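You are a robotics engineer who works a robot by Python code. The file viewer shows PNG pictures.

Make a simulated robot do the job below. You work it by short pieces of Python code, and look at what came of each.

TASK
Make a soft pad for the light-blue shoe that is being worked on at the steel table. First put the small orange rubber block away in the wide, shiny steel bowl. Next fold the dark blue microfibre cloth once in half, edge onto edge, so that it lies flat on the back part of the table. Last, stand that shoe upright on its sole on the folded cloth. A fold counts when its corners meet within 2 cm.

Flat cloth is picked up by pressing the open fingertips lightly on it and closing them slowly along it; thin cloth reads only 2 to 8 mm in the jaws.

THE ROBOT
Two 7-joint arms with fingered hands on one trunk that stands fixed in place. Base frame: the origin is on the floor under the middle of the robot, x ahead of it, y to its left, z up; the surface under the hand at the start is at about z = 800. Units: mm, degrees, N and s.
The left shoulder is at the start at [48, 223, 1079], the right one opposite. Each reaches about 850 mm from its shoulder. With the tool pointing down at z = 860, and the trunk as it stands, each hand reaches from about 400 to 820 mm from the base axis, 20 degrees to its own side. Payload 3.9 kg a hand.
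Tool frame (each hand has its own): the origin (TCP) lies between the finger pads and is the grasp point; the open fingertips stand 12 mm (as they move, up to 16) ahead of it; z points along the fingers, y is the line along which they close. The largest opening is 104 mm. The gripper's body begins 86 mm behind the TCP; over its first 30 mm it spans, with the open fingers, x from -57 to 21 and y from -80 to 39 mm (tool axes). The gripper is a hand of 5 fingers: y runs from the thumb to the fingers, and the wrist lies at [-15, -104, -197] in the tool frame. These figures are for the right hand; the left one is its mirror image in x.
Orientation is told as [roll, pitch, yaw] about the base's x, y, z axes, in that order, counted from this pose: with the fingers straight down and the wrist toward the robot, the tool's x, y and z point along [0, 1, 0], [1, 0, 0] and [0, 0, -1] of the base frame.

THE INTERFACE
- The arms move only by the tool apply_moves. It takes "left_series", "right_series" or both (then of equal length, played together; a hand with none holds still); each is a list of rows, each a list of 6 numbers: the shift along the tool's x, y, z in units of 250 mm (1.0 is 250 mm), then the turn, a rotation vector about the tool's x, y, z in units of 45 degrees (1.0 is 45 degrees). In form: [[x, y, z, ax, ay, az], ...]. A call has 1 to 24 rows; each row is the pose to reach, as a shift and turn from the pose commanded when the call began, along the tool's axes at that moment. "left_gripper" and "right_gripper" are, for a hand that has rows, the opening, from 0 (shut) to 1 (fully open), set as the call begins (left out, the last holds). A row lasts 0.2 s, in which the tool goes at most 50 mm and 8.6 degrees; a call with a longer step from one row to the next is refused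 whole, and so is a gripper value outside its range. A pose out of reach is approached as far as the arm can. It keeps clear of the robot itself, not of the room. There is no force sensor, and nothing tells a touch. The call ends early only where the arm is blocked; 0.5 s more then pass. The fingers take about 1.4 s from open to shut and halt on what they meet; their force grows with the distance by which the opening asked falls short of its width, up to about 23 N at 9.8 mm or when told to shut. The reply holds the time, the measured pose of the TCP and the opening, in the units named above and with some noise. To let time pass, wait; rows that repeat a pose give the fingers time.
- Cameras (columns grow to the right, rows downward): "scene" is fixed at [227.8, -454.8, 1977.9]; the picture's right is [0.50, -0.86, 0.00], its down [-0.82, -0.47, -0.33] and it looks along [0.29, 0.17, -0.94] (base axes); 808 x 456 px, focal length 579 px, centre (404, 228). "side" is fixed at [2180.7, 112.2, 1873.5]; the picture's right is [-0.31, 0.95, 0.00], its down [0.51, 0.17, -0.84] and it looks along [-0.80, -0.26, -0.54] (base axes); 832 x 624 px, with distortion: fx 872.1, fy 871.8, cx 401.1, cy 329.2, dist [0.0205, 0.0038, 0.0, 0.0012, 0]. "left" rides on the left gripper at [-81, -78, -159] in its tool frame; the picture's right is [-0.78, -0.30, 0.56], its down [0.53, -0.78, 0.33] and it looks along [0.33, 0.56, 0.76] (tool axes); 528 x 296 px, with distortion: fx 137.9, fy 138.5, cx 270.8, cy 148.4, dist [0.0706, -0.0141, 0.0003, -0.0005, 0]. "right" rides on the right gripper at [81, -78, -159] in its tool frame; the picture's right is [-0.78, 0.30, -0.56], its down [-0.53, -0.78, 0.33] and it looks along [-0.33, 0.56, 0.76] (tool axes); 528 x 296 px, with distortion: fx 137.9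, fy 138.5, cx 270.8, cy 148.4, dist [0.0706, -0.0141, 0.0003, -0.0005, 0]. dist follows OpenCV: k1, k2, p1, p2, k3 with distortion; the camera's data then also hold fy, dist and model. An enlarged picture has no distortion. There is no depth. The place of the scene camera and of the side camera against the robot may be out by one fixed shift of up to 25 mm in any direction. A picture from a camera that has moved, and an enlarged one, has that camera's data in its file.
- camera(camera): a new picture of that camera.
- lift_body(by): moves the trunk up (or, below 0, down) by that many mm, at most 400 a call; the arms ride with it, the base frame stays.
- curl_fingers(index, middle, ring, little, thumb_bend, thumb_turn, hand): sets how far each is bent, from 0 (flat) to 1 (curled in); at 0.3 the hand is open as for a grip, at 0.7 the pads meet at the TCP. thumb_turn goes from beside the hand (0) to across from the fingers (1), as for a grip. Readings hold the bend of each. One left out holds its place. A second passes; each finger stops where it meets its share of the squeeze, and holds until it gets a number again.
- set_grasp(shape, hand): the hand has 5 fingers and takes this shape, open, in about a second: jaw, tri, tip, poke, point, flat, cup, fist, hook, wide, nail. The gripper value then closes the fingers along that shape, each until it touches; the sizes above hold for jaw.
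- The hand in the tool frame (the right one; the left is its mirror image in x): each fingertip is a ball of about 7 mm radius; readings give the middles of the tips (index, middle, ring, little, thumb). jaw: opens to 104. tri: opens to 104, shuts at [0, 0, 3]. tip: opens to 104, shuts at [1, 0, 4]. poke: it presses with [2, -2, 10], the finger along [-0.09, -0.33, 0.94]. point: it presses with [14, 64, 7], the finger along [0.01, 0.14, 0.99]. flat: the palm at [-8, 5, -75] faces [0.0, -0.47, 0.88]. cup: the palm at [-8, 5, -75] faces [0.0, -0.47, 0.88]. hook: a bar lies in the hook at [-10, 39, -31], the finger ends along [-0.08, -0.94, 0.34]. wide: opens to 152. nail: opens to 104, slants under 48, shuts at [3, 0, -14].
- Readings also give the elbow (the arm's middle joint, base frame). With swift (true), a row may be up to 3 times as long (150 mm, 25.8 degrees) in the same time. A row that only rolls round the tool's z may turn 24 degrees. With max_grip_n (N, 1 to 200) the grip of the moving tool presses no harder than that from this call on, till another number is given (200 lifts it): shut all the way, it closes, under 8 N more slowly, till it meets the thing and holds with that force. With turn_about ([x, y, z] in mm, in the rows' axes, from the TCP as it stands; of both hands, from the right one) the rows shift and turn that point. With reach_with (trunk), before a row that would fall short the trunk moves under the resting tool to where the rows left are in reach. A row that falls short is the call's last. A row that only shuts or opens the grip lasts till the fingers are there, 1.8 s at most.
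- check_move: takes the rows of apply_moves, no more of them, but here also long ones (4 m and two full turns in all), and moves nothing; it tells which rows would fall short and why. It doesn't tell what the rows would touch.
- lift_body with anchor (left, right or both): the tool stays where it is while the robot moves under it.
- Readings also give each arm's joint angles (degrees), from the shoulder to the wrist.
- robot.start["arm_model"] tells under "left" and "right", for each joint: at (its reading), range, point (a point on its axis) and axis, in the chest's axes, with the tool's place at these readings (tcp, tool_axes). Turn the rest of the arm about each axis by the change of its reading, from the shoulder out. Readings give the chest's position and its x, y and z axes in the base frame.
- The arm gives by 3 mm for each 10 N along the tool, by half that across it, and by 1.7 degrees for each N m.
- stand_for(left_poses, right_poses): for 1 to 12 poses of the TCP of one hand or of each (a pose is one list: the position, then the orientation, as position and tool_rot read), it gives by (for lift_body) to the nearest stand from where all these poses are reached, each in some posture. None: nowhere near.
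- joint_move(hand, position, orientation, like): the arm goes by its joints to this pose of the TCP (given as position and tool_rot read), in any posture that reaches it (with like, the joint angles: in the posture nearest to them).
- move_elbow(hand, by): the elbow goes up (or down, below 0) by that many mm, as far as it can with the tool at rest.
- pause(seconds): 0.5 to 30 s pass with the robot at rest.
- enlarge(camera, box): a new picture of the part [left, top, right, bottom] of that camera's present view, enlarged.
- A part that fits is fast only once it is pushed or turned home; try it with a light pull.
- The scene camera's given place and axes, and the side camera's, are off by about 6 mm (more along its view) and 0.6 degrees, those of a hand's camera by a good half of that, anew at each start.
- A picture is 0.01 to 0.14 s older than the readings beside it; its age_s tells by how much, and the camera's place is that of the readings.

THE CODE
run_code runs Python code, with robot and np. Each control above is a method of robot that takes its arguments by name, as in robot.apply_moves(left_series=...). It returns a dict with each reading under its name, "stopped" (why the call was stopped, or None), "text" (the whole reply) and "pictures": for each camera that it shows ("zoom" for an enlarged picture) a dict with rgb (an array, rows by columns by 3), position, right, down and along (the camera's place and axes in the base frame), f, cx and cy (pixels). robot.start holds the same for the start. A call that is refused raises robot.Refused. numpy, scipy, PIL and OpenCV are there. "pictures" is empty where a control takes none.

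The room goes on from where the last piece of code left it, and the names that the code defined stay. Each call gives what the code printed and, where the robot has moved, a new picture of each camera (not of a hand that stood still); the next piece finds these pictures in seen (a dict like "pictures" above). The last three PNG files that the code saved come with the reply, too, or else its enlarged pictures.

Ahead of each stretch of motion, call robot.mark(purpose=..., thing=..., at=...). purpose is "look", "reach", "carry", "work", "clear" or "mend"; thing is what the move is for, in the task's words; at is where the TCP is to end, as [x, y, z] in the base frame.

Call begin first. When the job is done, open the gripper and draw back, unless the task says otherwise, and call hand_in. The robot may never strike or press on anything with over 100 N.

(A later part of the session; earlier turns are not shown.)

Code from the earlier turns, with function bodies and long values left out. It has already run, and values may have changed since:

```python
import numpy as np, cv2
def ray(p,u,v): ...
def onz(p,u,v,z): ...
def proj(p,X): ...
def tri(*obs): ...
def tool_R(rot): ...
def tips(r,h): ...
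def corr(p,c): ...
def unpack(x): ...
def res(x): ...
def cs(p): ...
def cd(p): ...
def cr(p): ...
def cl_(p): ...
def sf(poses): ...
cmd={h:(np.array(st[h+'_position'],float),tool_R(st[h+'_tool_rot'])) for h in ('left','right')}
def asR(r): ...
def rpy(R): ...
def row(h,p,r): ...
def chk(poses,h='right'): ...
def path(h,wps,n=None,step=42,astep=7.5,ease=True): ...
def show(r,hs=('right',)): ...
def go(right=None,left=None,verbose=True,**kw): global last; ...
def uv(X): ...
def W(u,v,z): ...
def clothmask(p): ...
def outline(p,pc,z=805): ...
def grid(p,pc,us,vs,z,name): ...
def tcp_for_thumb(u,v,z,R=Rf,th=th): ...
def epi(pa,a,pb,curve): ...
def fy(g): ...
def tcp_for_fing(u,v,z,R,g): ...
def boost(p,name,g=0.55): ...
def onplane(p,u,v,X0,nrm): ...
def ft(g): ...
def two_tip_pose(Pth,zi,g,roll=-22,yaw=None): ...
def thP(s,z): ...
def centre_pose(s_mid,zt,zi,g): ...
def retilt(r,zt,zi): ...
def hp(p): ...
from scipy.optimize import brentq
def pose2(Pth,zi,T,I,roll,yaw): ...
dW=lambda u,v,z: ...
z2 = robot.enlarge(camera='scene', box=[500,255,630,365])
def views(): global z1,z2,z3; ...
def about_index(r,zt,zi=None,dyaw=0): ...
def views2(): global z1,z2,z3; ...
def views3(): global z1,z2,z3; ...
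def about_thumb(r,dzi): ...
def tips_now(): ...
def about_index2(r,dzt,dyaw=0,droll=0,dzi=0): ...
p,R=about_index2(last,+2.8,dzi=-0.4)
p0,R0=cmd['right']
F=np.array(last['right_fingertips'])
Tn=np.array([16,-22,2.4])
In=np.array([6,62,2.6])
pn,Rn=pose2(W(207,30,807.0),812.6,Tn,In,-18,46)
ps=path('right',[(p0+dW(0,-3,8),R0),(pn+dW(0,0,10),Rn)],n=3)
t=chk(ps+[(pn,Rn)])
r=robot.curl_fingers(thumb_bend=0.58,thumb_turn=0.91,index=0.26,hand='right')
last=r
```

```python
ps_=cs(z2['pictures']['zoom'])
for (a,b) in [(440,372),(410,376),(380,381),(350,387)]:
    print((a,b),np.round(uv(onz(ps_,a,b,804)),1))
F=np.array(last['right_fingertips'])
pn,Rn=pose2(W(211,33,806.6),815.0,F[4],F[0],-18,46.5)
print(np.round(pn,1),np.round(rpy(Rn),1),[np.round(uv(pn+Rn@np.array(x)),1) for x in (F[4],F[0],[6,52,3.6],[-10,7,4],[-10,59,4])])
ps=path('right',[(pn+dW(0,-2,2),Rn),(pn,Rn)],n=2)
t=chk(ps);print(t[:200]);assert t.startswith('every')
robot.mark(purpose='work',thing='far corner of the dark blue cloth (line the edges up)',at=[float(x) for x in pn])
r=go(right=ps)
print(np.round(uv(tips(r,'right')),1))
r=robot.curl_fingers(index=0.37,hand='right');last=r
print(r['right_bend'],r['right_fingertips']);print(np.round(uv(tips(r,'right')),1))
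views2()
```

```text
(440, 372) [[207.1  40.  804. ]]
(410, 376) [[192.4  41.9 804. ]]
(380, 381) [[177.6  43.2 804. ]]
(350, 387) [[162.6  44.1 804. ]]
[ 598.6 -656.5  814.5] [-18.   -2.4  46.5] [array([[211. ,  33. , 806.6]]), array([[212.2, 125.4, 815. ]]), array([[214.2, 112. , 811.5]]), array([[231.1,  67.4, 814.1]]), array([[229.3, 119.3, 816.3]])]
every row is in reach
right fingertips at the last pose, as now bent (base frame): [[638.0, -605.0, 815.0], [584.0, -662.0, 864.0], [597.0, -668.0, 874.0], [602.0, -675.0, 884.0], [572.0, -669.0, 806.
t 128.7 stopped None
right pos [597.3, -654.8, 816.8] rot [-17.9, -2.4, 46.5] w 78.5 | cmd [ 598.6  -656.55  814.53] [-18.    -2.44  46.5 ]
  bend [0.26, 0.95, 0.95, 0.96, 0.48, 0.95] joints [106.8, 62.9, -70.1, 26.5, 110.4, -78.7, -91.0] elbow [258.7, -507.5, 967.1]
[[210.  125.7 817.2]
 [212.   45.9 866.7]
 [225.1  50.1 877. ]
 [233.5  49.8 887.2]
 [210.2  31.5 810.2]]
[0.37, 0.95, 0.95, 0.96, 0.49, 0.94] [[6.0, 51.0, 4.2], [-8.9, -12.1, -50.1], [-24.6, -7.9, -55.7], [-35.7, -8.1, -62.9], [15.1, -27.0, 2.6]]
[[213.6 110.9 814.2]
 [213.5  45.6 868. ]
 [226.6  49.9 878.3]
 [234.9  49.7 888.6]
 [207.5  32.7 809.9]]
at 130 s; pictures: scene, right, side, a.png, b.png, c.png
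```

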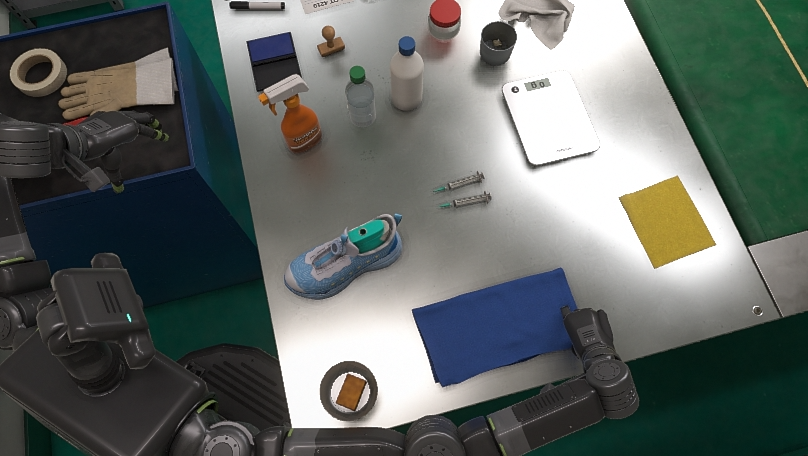

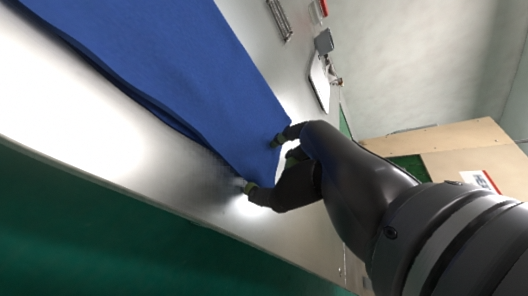

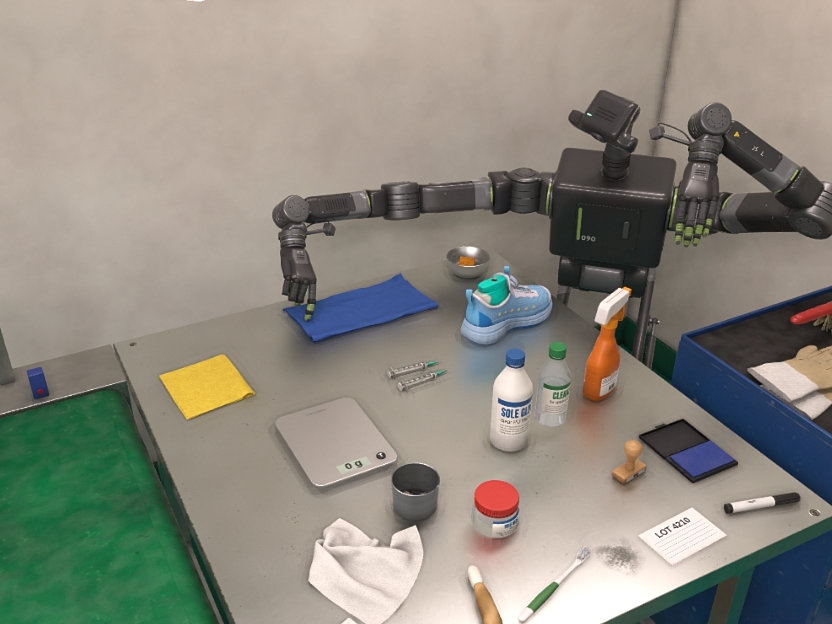

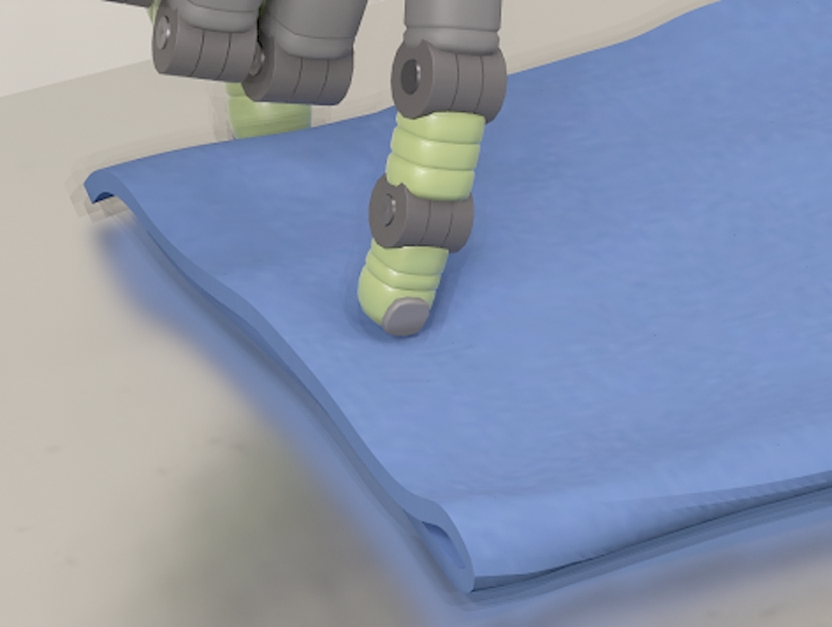

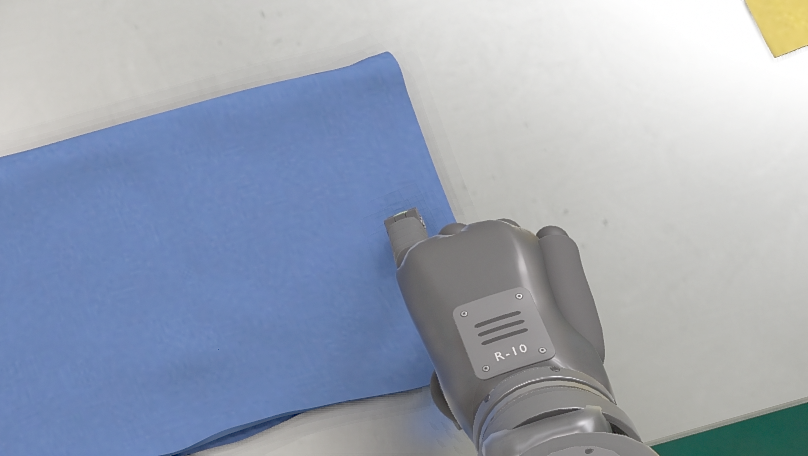

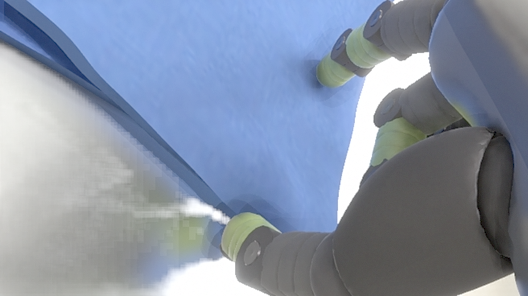

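```python
za = robot.enlarge(camera='scene', box=[425,325,575,410])
zb = robot.enlarge(camera='side', box=[305,255,415,337])
zc = robot.camera(camera='right')
zd = robot.enlarge(camera='right', box=[20,0,270,200])
boost(za['pictures']['zoom'],'a.png'); boost(zb['pictures']['zoom'],'b.png'); boost(zd['pictures']['zoom'],'c.png')
```

```text
at 130 s; pictures: a.png, b.png, c.png
```

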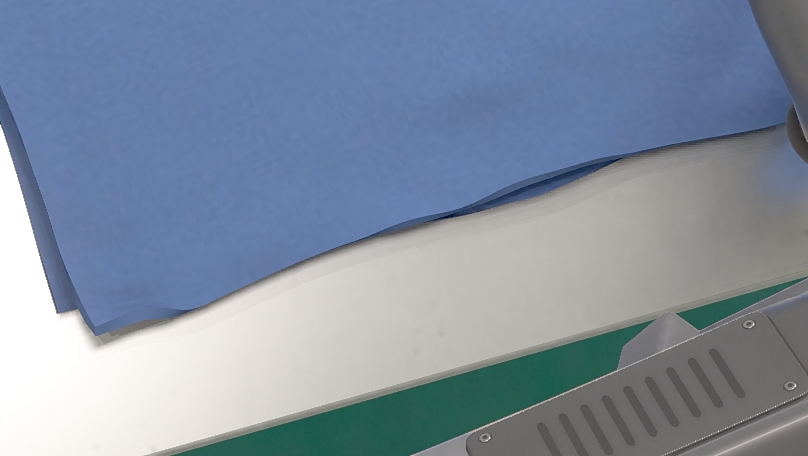

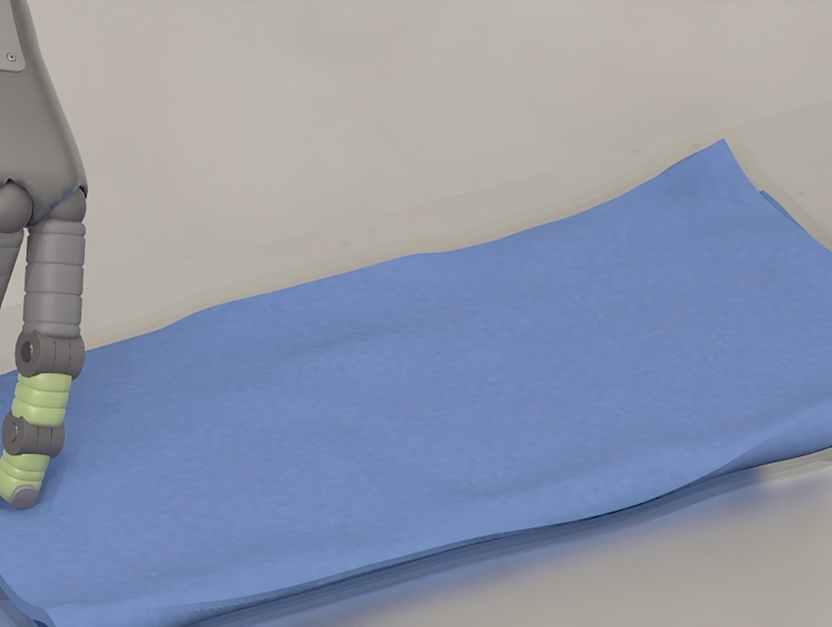

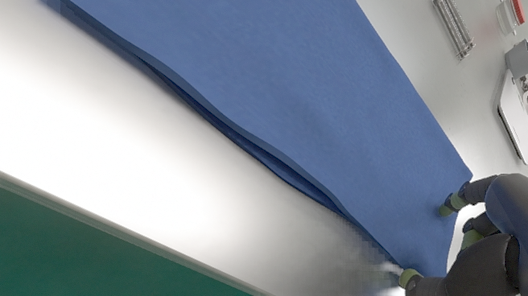

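```python
pa=cs(za['pictures']['zoom']);pb=cd(zb['pictures']['zoom'])
sil=np.array([(724,139),(680,163),(640,186),(600,205),(560,219),(520,232),(480,244),(440,252),(410,255),(380,264),(340,273),(300,284),(260,294),(220,305),(190,315),(160,329),(120,341),(90,350),(15,373)])[::-1]
for (a,b) in [(97,326),(130,309),(165,306),(195,308),(250,283),(300,262),(350,241),(400,222),(450,211),(480,199),(520,180),(560,168),(600,158),(650,149),(700,139)]:
    def f(z):
        q=np.ravel(proj(pb,onz(pa,a,b,z)));return q[1]-np.interp(q[0],sil[:,0],sil[:,1])
    try: z=brentq(f,790,850);print((a,b),np.round(uv(onz(pa,a,b,z)),1))
    except Exception as e: print((a,b),e)
print('lower edge')
for (a,b) in [(58,313),(78,310),(380,234),(420,223),(450,218),(490,211),(530,200),(570,183),(620,159)]:
    print((a,b),np.round(uv(onz(pa,a,b,801)),1))
s=robot.camera(camera='scene');z4=robot.enlarge(camera='scene', box=[390,240,630,395])
grid(z4['pictures']['zoom'],cs(z4['pictures']['zoom']),np.arange(-100,261,20),np.arange(0,221,20),805,'a.png')
```

```text
(97, 326) [[-70.2  27.8 823.1]]
(130, 309) [[-56.9  30.6 821.3]]
(165, 306) [[-43.9  28.8 815.7]]
(195, 308) [[-33.   25.8 810.5]]
(250, 283) [[-10.9  29.3 809.7]]
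(300, 262) [[  8.9  31.9 809.9]]
(350, 241) [[ 28.6  34.4 811.2]]
(400, 222) [[ 47.8  36.1 814.4]]
(450, 211) [[ 66.9  35.3 813.6]]
(480, 199) [[ 78.8  36.6 814.4]]
(520, 180) [[ 94.8  39.4 815.9]]
(560, 168) [[110.4  39.8 816. ]]
(600, 158) [[126.   39.6 814.9]]
(650, 149) [[145.9  38.4 811.2]]
(700, 139) [[165.5  37.3 809.5]]
lower edge
(58, 313) [[-81.   37.2 801. ]]
(78, 310) [[-73.6  36.4 801. ]]
(380, 234) [[ 41.8  34.7 801. ]]
(420, 223) [[ 57.3  34.8 801. ]]
(450, 218) [[ 68.6  33.8 801. ]]
(490, 211) [[ 83.8  32.5 801. ]]
(530, 200) [[ 99.4  32.6 801. ]]
(570, 183) [[115.8  34.7 801. ]]
(620, 159) [[136.6  38.4 801. ]]
at 130 s; pictures: a.png
```

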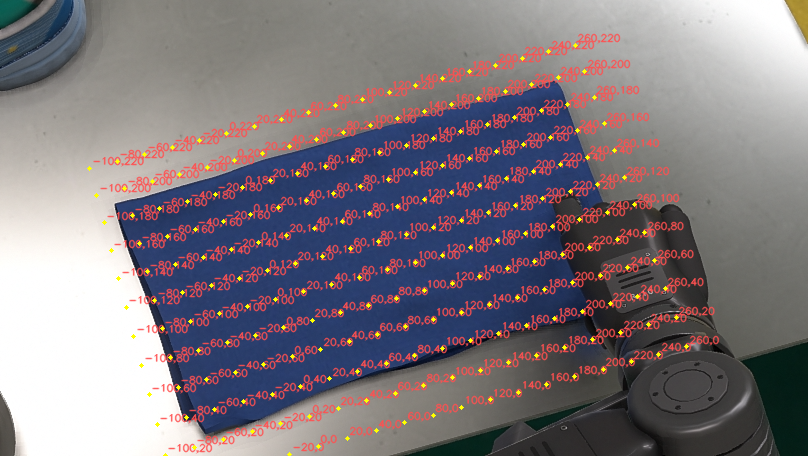

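```python
g0=0.36
I,T=ft(g0)
pp,Rp=pose2(W(101,27,811.8),814.6,T,I,0,46)
print(np.round(pp,1),np.round(uv(pp),1),np.round(rpy(Rp),1))
p0,R0=cmd['right']
robot.mark(purpose='reach',thing='top edge of the dark blue cloth',at=[float(x) for x in pp])
r=go(right=path('right',[(p0+dW(-2,-4,16),R0)],n=1),verbose=False)
ps=path('right',[(cmd['right'][0]+dW(-40,-2,16),tool_R([-12,-2.6,46.3])),(pp+dW(0,-2,14),Rp)],step=30)
t=chk(ps+[(pp,Rp)]);print(len(ps),t[:100]);assert t.startswith('every')
r=go(right=ps,right_gripper=g0)
print(r['right_shape'],r['right_fingertips']);print(np.round(uv(tips(r,'right')),1))
za = robot.enlarge(camera='scene', box=[390,240,630,395])
zb = robot.enlarge(camera='side', box=[270,250,450,385])
zd = robot.enlarge(camera='right', box=[170,110,330,230])
boost(za['pictures']['zoom'],'a.png'); boost(zb['pictures']['zoom'],'b.png'); boost(zd['pictures']['zoom'],'c.png')
```

```text
[ 509.2 -575.8  816.4] [[100.3  53.  816.4]] [ 0.  -3.4 46. ]
5 every row is in reach
right fingertips at the last pose, as now bent (base frame): [[540.0, -535.0, 
t 132.4 stopped None
right pos [508.6, -577.0, 830.9] rot [0.3, -3.4, 45.7] w 37.2 | cmd [ 507.81 -577.16  830.36] [ 0.   -3.41 46.  ]
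  bend [0.55, 0.56, 0.95, 0.96, 0.55, 1.0] joints [108.1, 80.7, -77.0, 60.2, 120.1, -84.7, -64.7] elbow [164.7, -542.3, 964.1]
tri [[8.6, 26.2, 3.4], [-7.4, 25.0, 4.0], [-24.6, -7.9, -55.7], [-35.5, -7.9, -61.4], [0.2, -26.6, 3.1]]
[[ 91.6  77.9 829.1]
 [107.7  77.  828.4]
 [125.9  41.  885.9]
 [136.8  40.9 891.5]
 [101.1  25.3 826.2]]
at 132 s; pictures: scene, right, side, a.png, b.png, c.png
```

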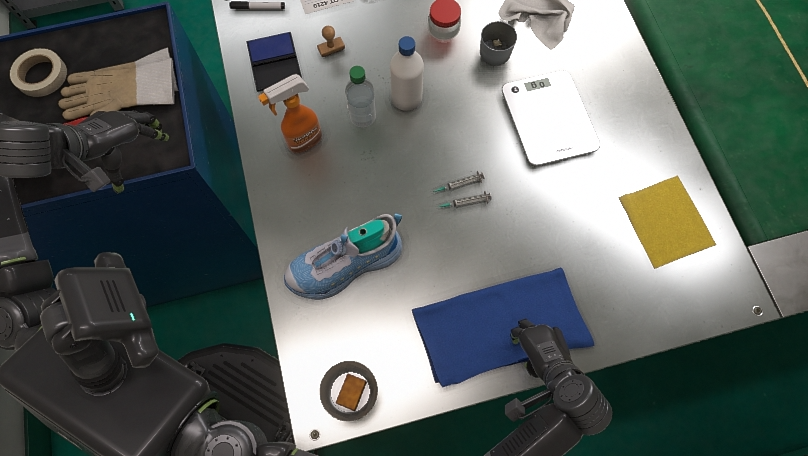

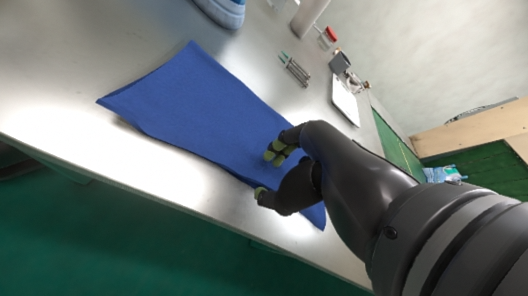

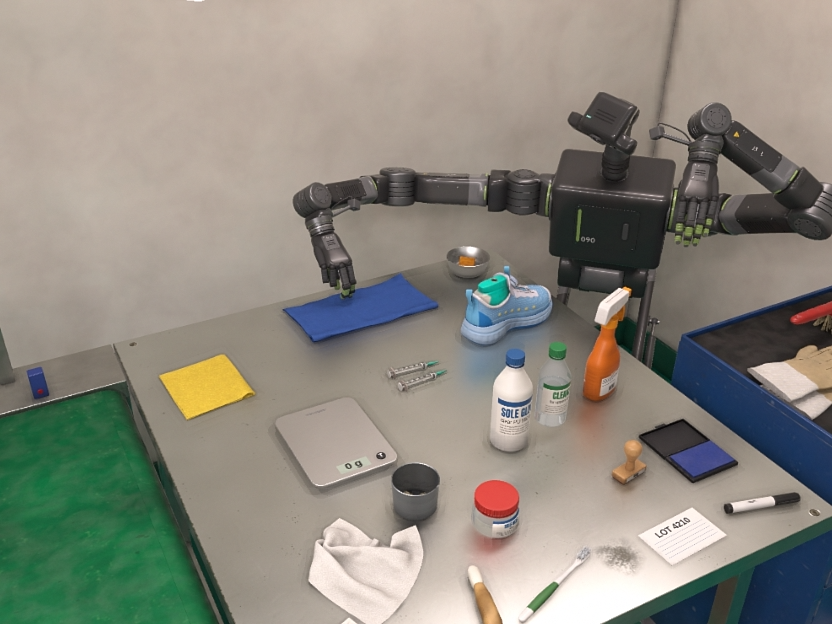

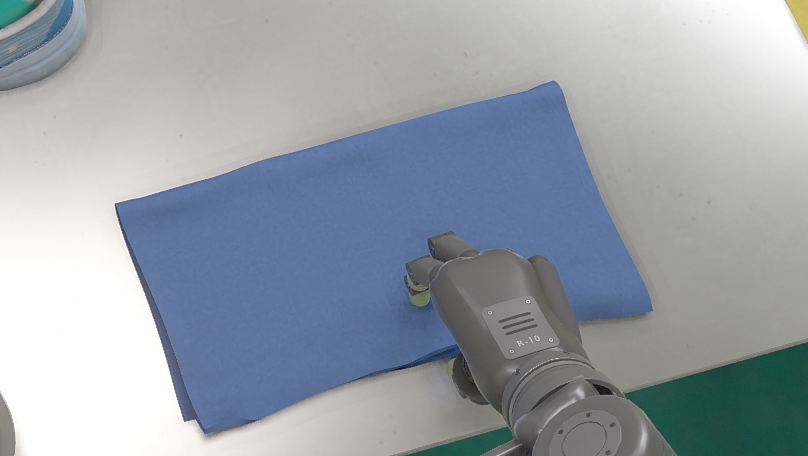

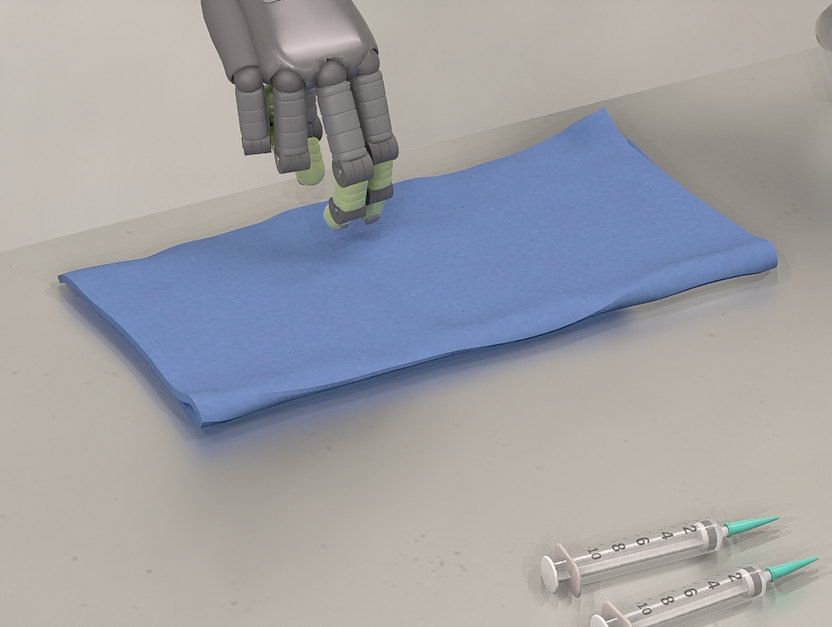

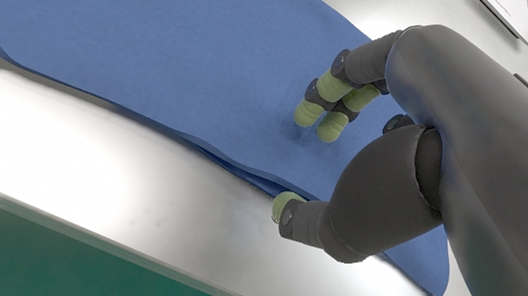

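```python
F=np.array(last['right_fingertips'])
pp,Rp=pose2(W(98,27.5,811.4),814.6,F[4],F[0],0,46)
r=go(right=path('right',[(pp,Rp)],n=2))
print(np.round(uv(tips(r,'right')),1))
zd = robot.enlarge(camera='right', box=[210,130,310,210]);boost(zd['pictures']['zoom'],'a.png',0.45)
zb = robot.enlarge(camera='side', box=[315,270,375,315]);boost(zb['pictures']['zoom'],'b.png')
```

```text
t 133.2 stopped None
right pos [508.8, -572.2, 816.9] rot [0.1, -3.8, 45.7] w 37.2 | cmd [ 507.83 -573.2   816.26] [ 0.  -3.8 46. ]
  bend [0.55, 0.56, 0.95, 0.96, 0.55, 1.0] joints [105.7, 81.7, -77.4, 62.1, 121.8, -81.9, -65.4] elbow [163.2, -541.8, 960.4]
[[ 88.4  81.4 815.3]
 [106.   81.  814. ]
 [122.4  44.1 871.9]
 [133.3  44.  877.6]
 [ 97.8  28.9 812. ]]
at 133 s; pictures: scene, right, side, a.png, b.png
```

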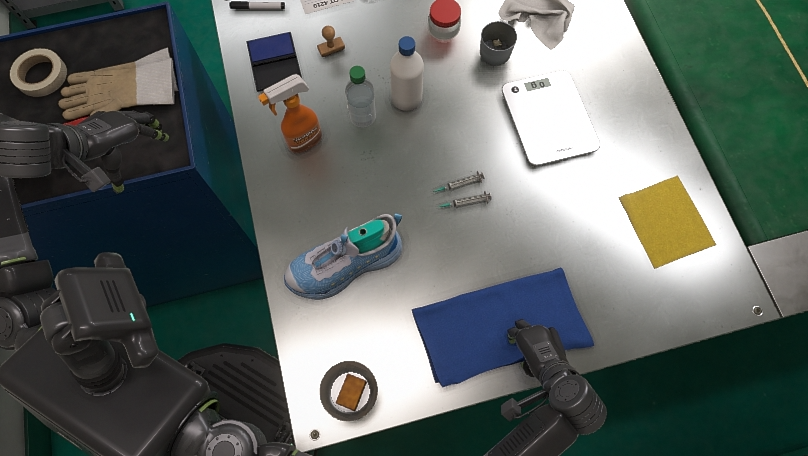

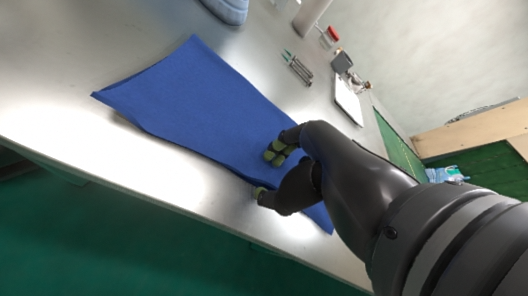

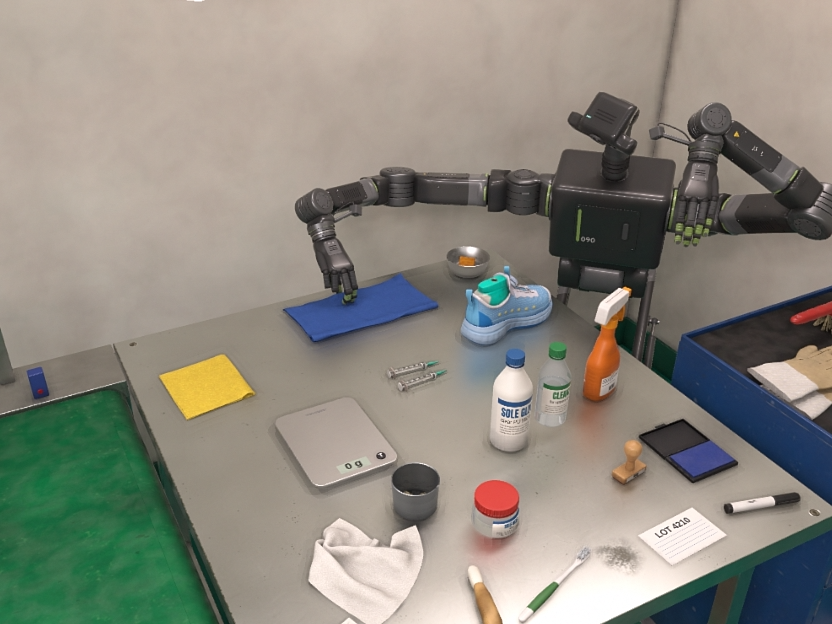

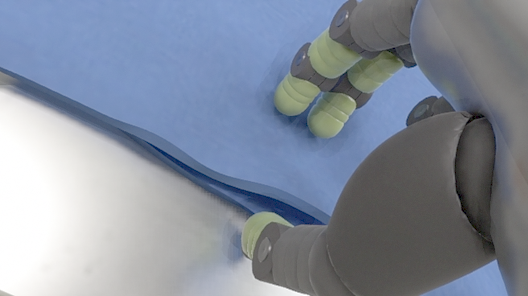

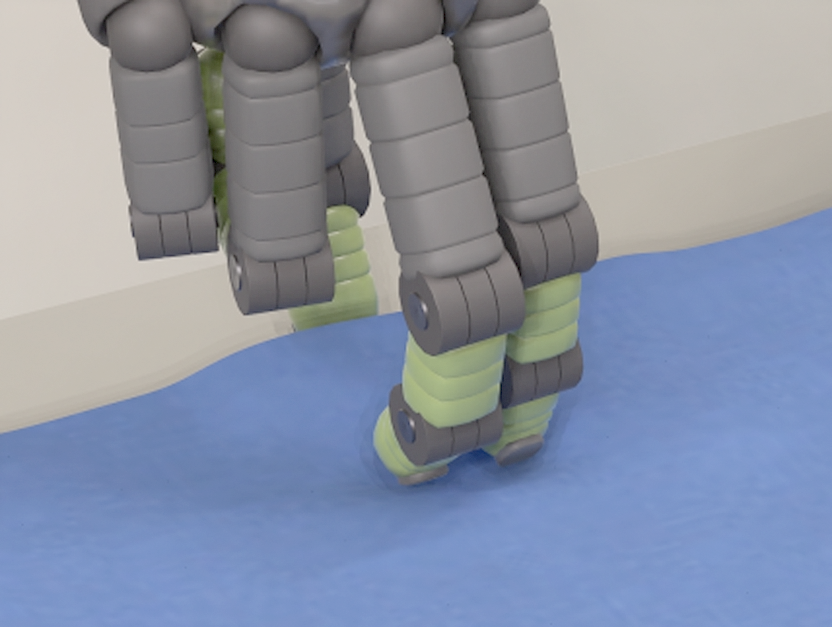

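```python
r=go(right=[cmd['right']],right_gripper=0.0,max_grip_n=7)
print(r['right_fingertips']);print(np.round(uv(tips(r,'right')),1))
zd = robot.enlarge(camera='right', box=[210,120,320,210]);boost(zd['pictures']['zoom'],'a.png',0.45)
zb = robot.enlarge(camera='side', box=[305,262,385,322]);boost(zb['pictures']['zoom'],'b.png')
za = robot.enlarge(camera='scene', box=[390,240,630,395]);boost(za['pictures']['zoom'],'c.png')
```

```text
t 134.2 stopped None
right pos [509.3, -571.8, 817.1] rot [0.1, -4.0, 45.9] w 17.0 | cmd [ 507.83 -573.2   816.26] [ 0.  -3.8 46. ]
  bend [0.64, 0.64, 0.95, 0.96, 0.62, 1.0] joints [105.7, 81.6, -77.4, 62.0, 121.8, -81.9, -65.4] elbow [163.2, -541.8, 960.4]
[[9.3, 14.0, 3.7], [-7.7, 14.8, 4.1], [-24.6, -7.9, -55.7], [-35.5, -7.9, -61.4], [0.1, -18.3, 3.0]]
[[ 87.9  69.9 814.4]
 [104.9  71.1 814. ]
 [122.5  44.7 872.1]
 [133.5  44.5 877.7]
 [ 97.9  37.8 812.8]]
at 135 s; pictures: scene, right, side, a.png, b.png, c.png
```

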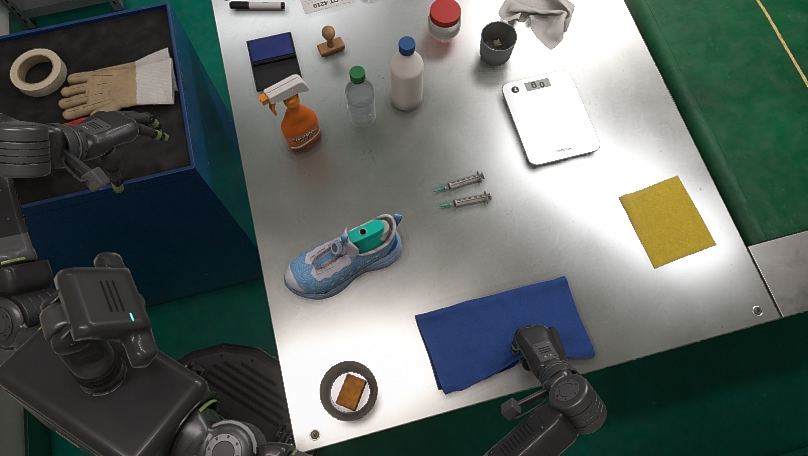

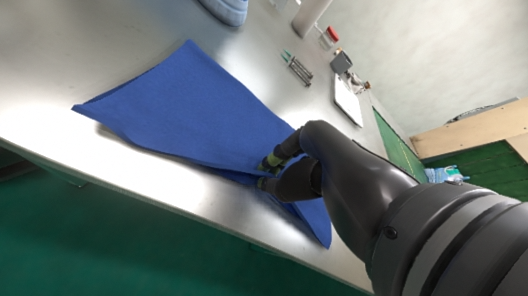

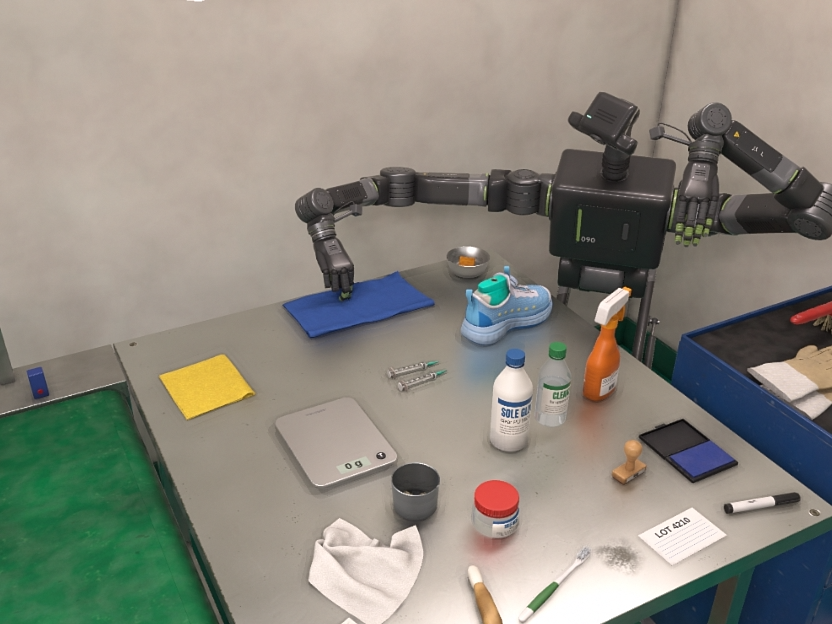

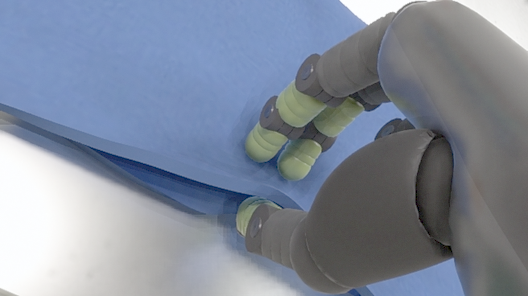

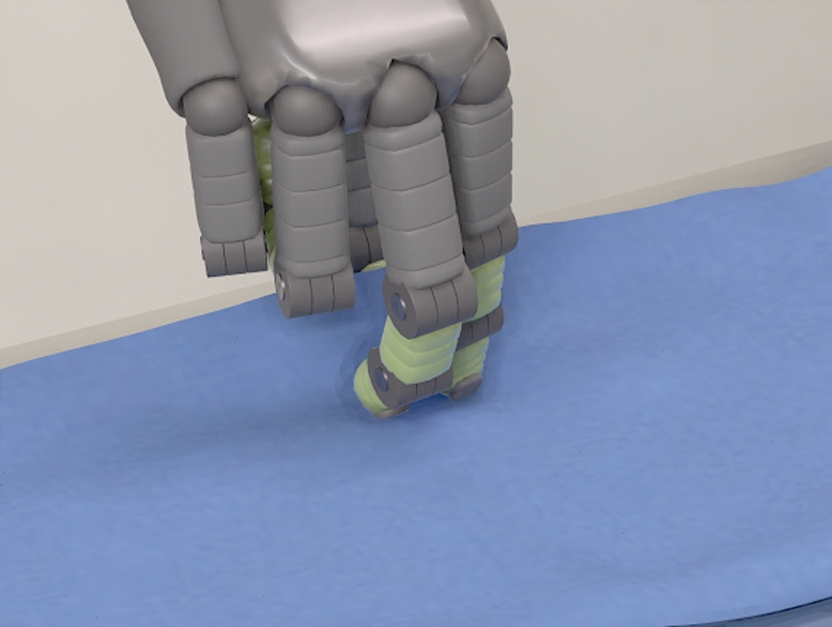

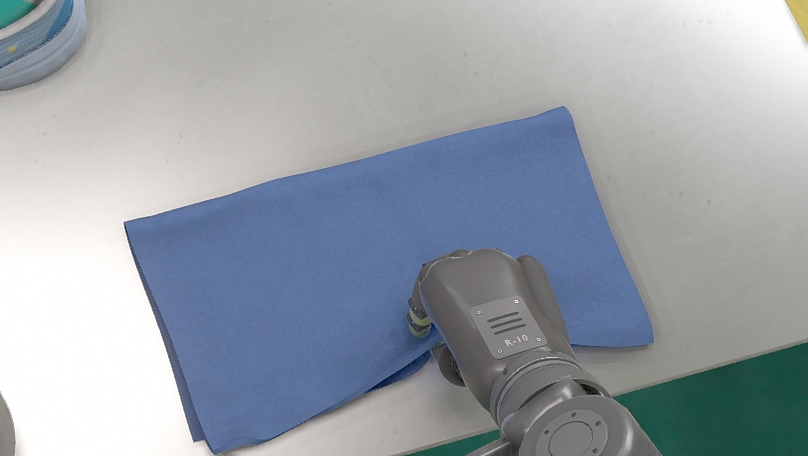

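```python
print(np.round(uv(tips_now()),1))
zd = robot.enlarge(camera='right', box=[232,152,292,200]);boost(zd['pictures']['zoom'],'a.png',0.4)
za = robot.enlarge(camera='scene', box=[490,335,545,372]);boost(za['pictures']['zoom'],'b.png',0.45)
zb = robot.enlarge(camera='right', box=[170,120,350,250]);boost(zb['pictures']['zoom'],'c.png',0.45)
```

```text
[[ 87.6  56.8 813. ]
 [105.3  59.1 812. ]
 [122.3  43.7 871. ]
 [133.7  42.3 877. ]
 [ 96.9  42.1 812. ]]
at 135 s; pictures: scene, side, a.png, b.png, c.png
```

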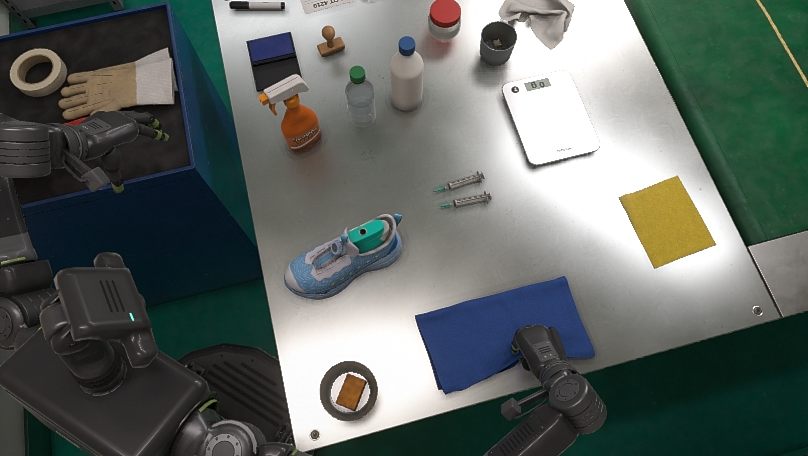

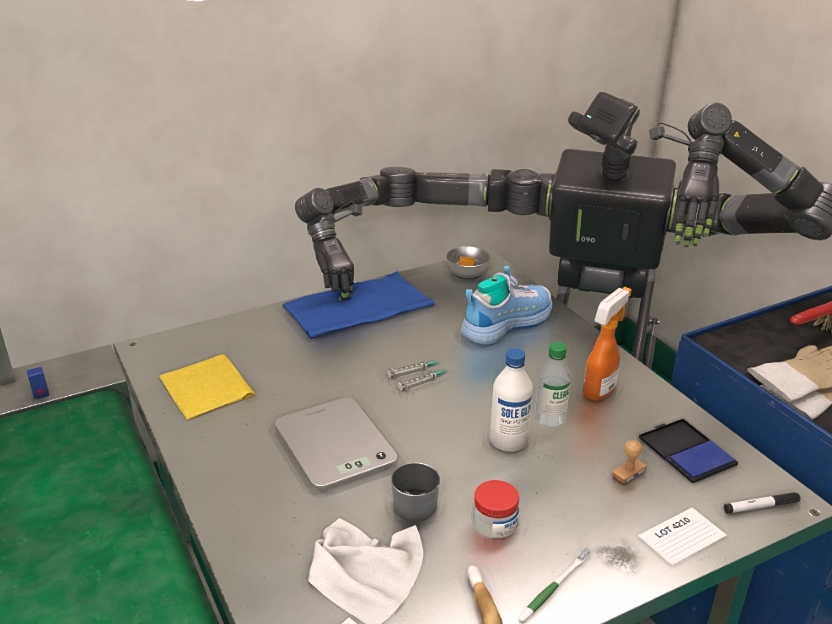

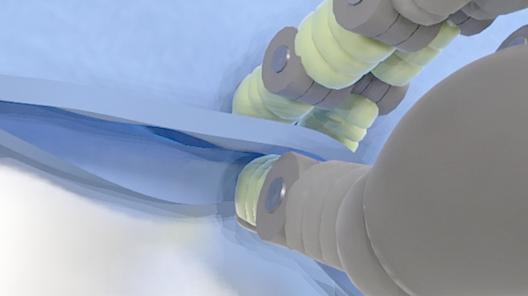

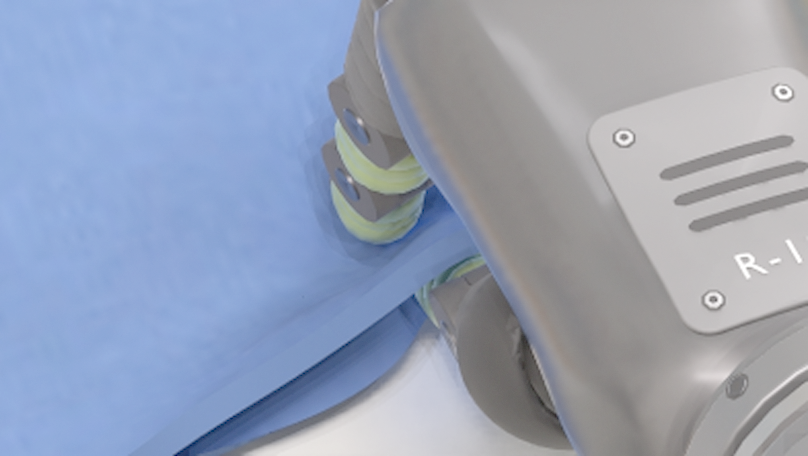

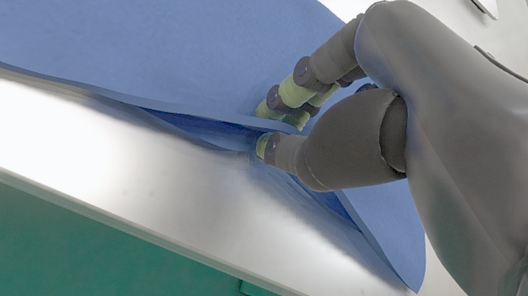

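```python
p0,R0=cmd['right']
robot.mark(purpose='work',thing='top layer of the dark blue cloth (lay it again, edge onto edge)',at=[float(x) for x in p0+dW(0,10,25)])
r=go(right=path('right',[(p0+dW(0,8,25),R0)],n=3),max_grip_n=12)
print(r['right_fingertips']);print(np.round(uv(tips(r,'right')),1))
def views4():
    global za,zb,zd
    za = robot.enlarge(camera='scene', box=[390,245,630,405])
    zb = robot.enlarge(camera='side', box=[270,240,450,375])
    zd = robot.enlarge(camera='right', box=[50,20,400,290])
    boost(za['pictures']['zoom'],'a.png'); boost(zb['pictures']['zoom'],'b.png'); boost(zd['pictures']['zoom'],'c.png')
views4()
```

```text
t 136.1 stopped None
right pos [514.7, -567.2, 841.9] rot [0.2, -3.9, 45.8] w 0.2 | cmd [ 513.53 -567.59  841.26] [ 0.  -3.8 46. ]
  bend [0.7, 0.71, 1.0, 1.0, 0.7, 1.0] joints [108.3, 80.0, -75.5, 61.2, 119.3, -85.0, -62.6] elbow [172.1, -542.2, 965.8]
[[10.3, 1.8, 4.2], [-8.0, 2.7, 5.2], [-24.1, -6.7, -64.1], [-36.1, -6.8, -69.4], [-0.2, -10.9, 3.9]]
[[ 87.7  64.8 837.9]
 [106.   66.2 836.9]
 [122.6  52.4 905.3]
 [134.7  52.2 910.6]
 [ 98.5  52.3 837.3]]
at 136 s; pictures: scene, right, side, a.png, b.png, c.png
```

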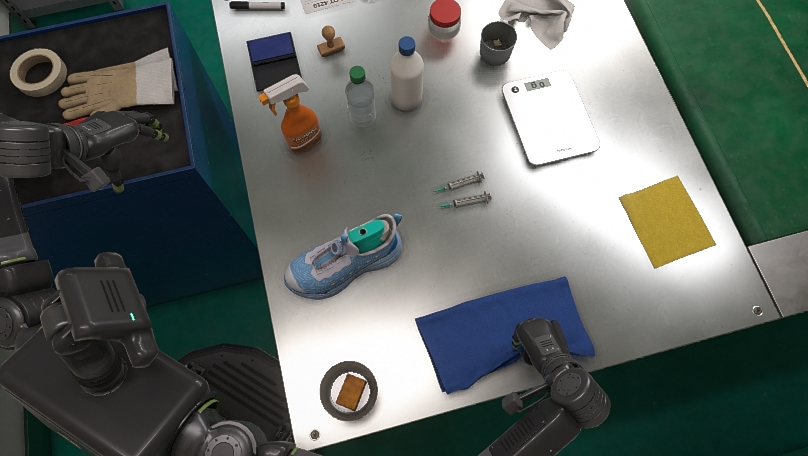

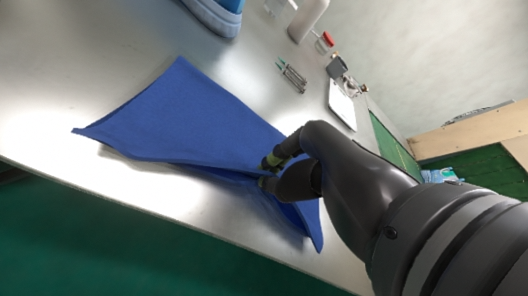

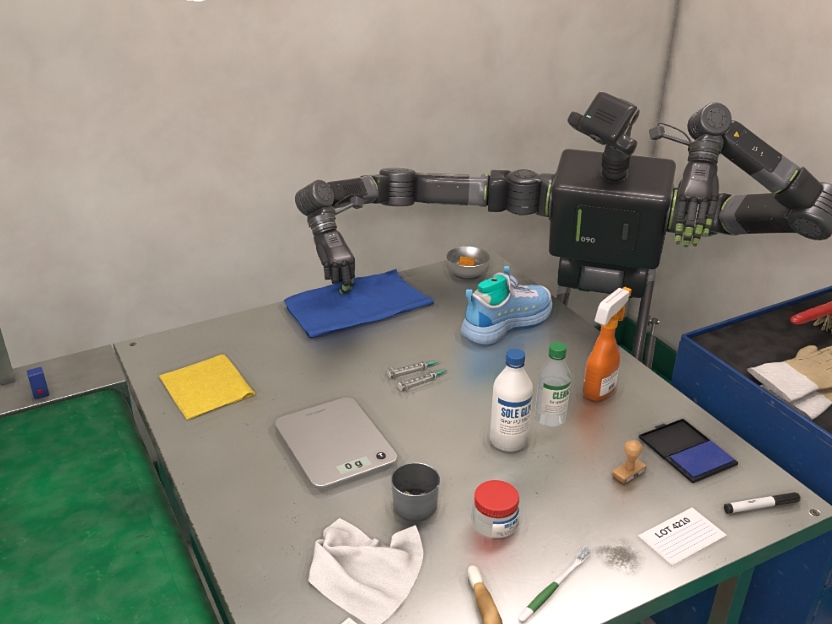

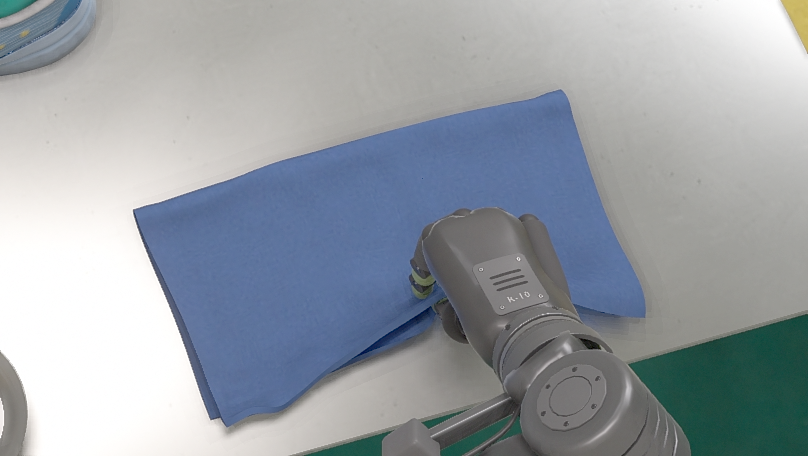

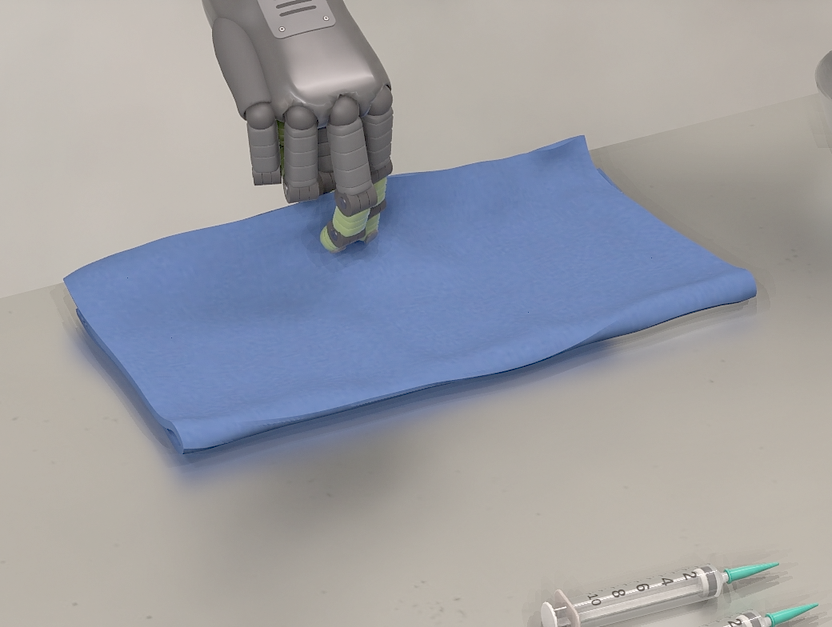

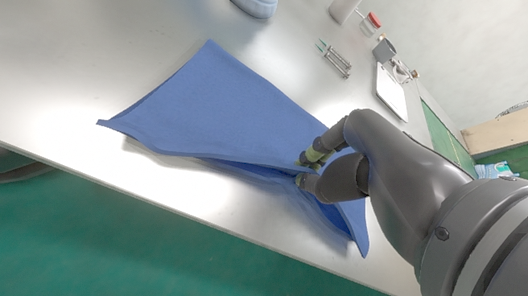

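```python
zd = robot.enlarge(camera='right', box=[205,145,325,235]);boost(zd['pictures']['zoom'],'a.png',0.4)
za = robot.enlarge(camera='scene', box=[470,330,550,385]);boost(za['pictures']['zoom'],'b.png',0.45)
zb = robot.enlarge(camera='side', box=[276,290,336,335]);boost(zb['pictures']['zoom'],'c.png',0.45)
```

```text
at 136 s; pictures: a.png, b.png, c.png
```

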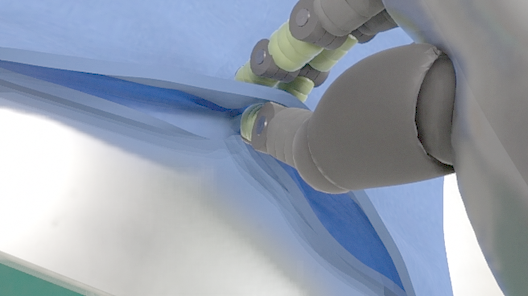

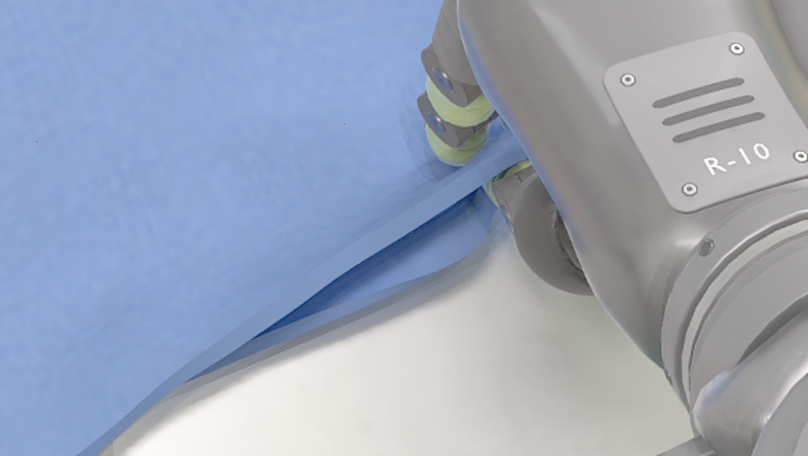

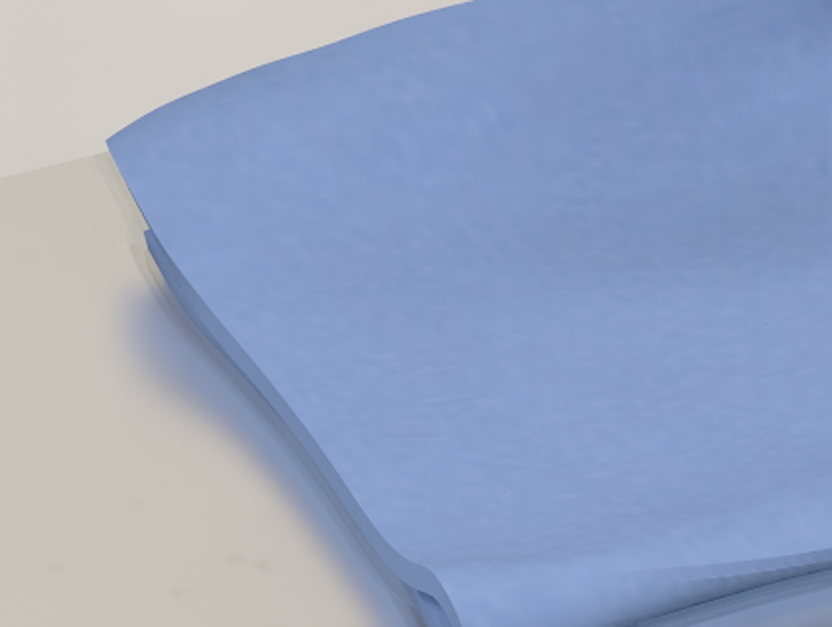

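```python
p0,R0=cmd['right']
robot.mark(purpose='mend',thing='top layer of the dark blue cloth (free the lower layer)',at=[float(x) for x in p0+dW(0,0,-18)])
r=go(right=path('right',[(p0+dW(0,-1,-18),R0)],n=2),verbose=False)
r=go(right=[cmd['right']],right_gripper=0.13)
print(r['right_fingertips']);print(np.round(uv(tips(r,'right')),1));print(np.round(uv(tips_now()),1))
def views5():
    global za,zb,zd
    zd = robot.enlarge(camera='right', box=[205,140,325,230]);boost(zd['pictures']['zoom'],'a.png',0.4)
    za = robot.enlarge(camera='scene', box=[470,325,560,385]);boost(za['pictures']['zoom'],'b.png',0.45)
    zb = robot.enlarge(camera='side', box=[300,260,390,327]);boost(zb['pictures']['zoom'],'c.png',0.5)
views5()
```

```text
t 138.1 stopped None
right pos [513.3, -567.2, 822.5] rot [0.2, -3.9, 45.7] w 14.2 | cmd [ 512.82 -568.29  823.26] [ 0.  -3.8 46. ]
  bend [0.64, 0.65, 0.95, 0.97, 0.65, 1.0] joints [105.6, 80.9, -76.0, 62.2, 120.8, -82.4, -64.0] elbow [166.2, -543.0, 961.5]
[[8.3, 14.4, 3.8], [-8.6, 13.5, 3.6], [-24.8, -7.0, -56.2], [-37.4, -7.2, -62.8], [-0.9, -15.3, 3.0]]
[[ 88.5  76.4 819.7]
 [105.4  75.8 819.8]
 [122.3  51.6 878. ]
 [134.9  51.2 884.5]
 [ 98.3  46.9 818.5]]
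[[ 89.6  76.  820. ]
 [105.8  75.4 820. ]
 [122.3  50.7 879. ]
 [135.   50.8 886. ]
 [ 97.6  45.6 819. ]]
at 138 s; pictures: scene, right, side, a.png, b.png, c.png
```

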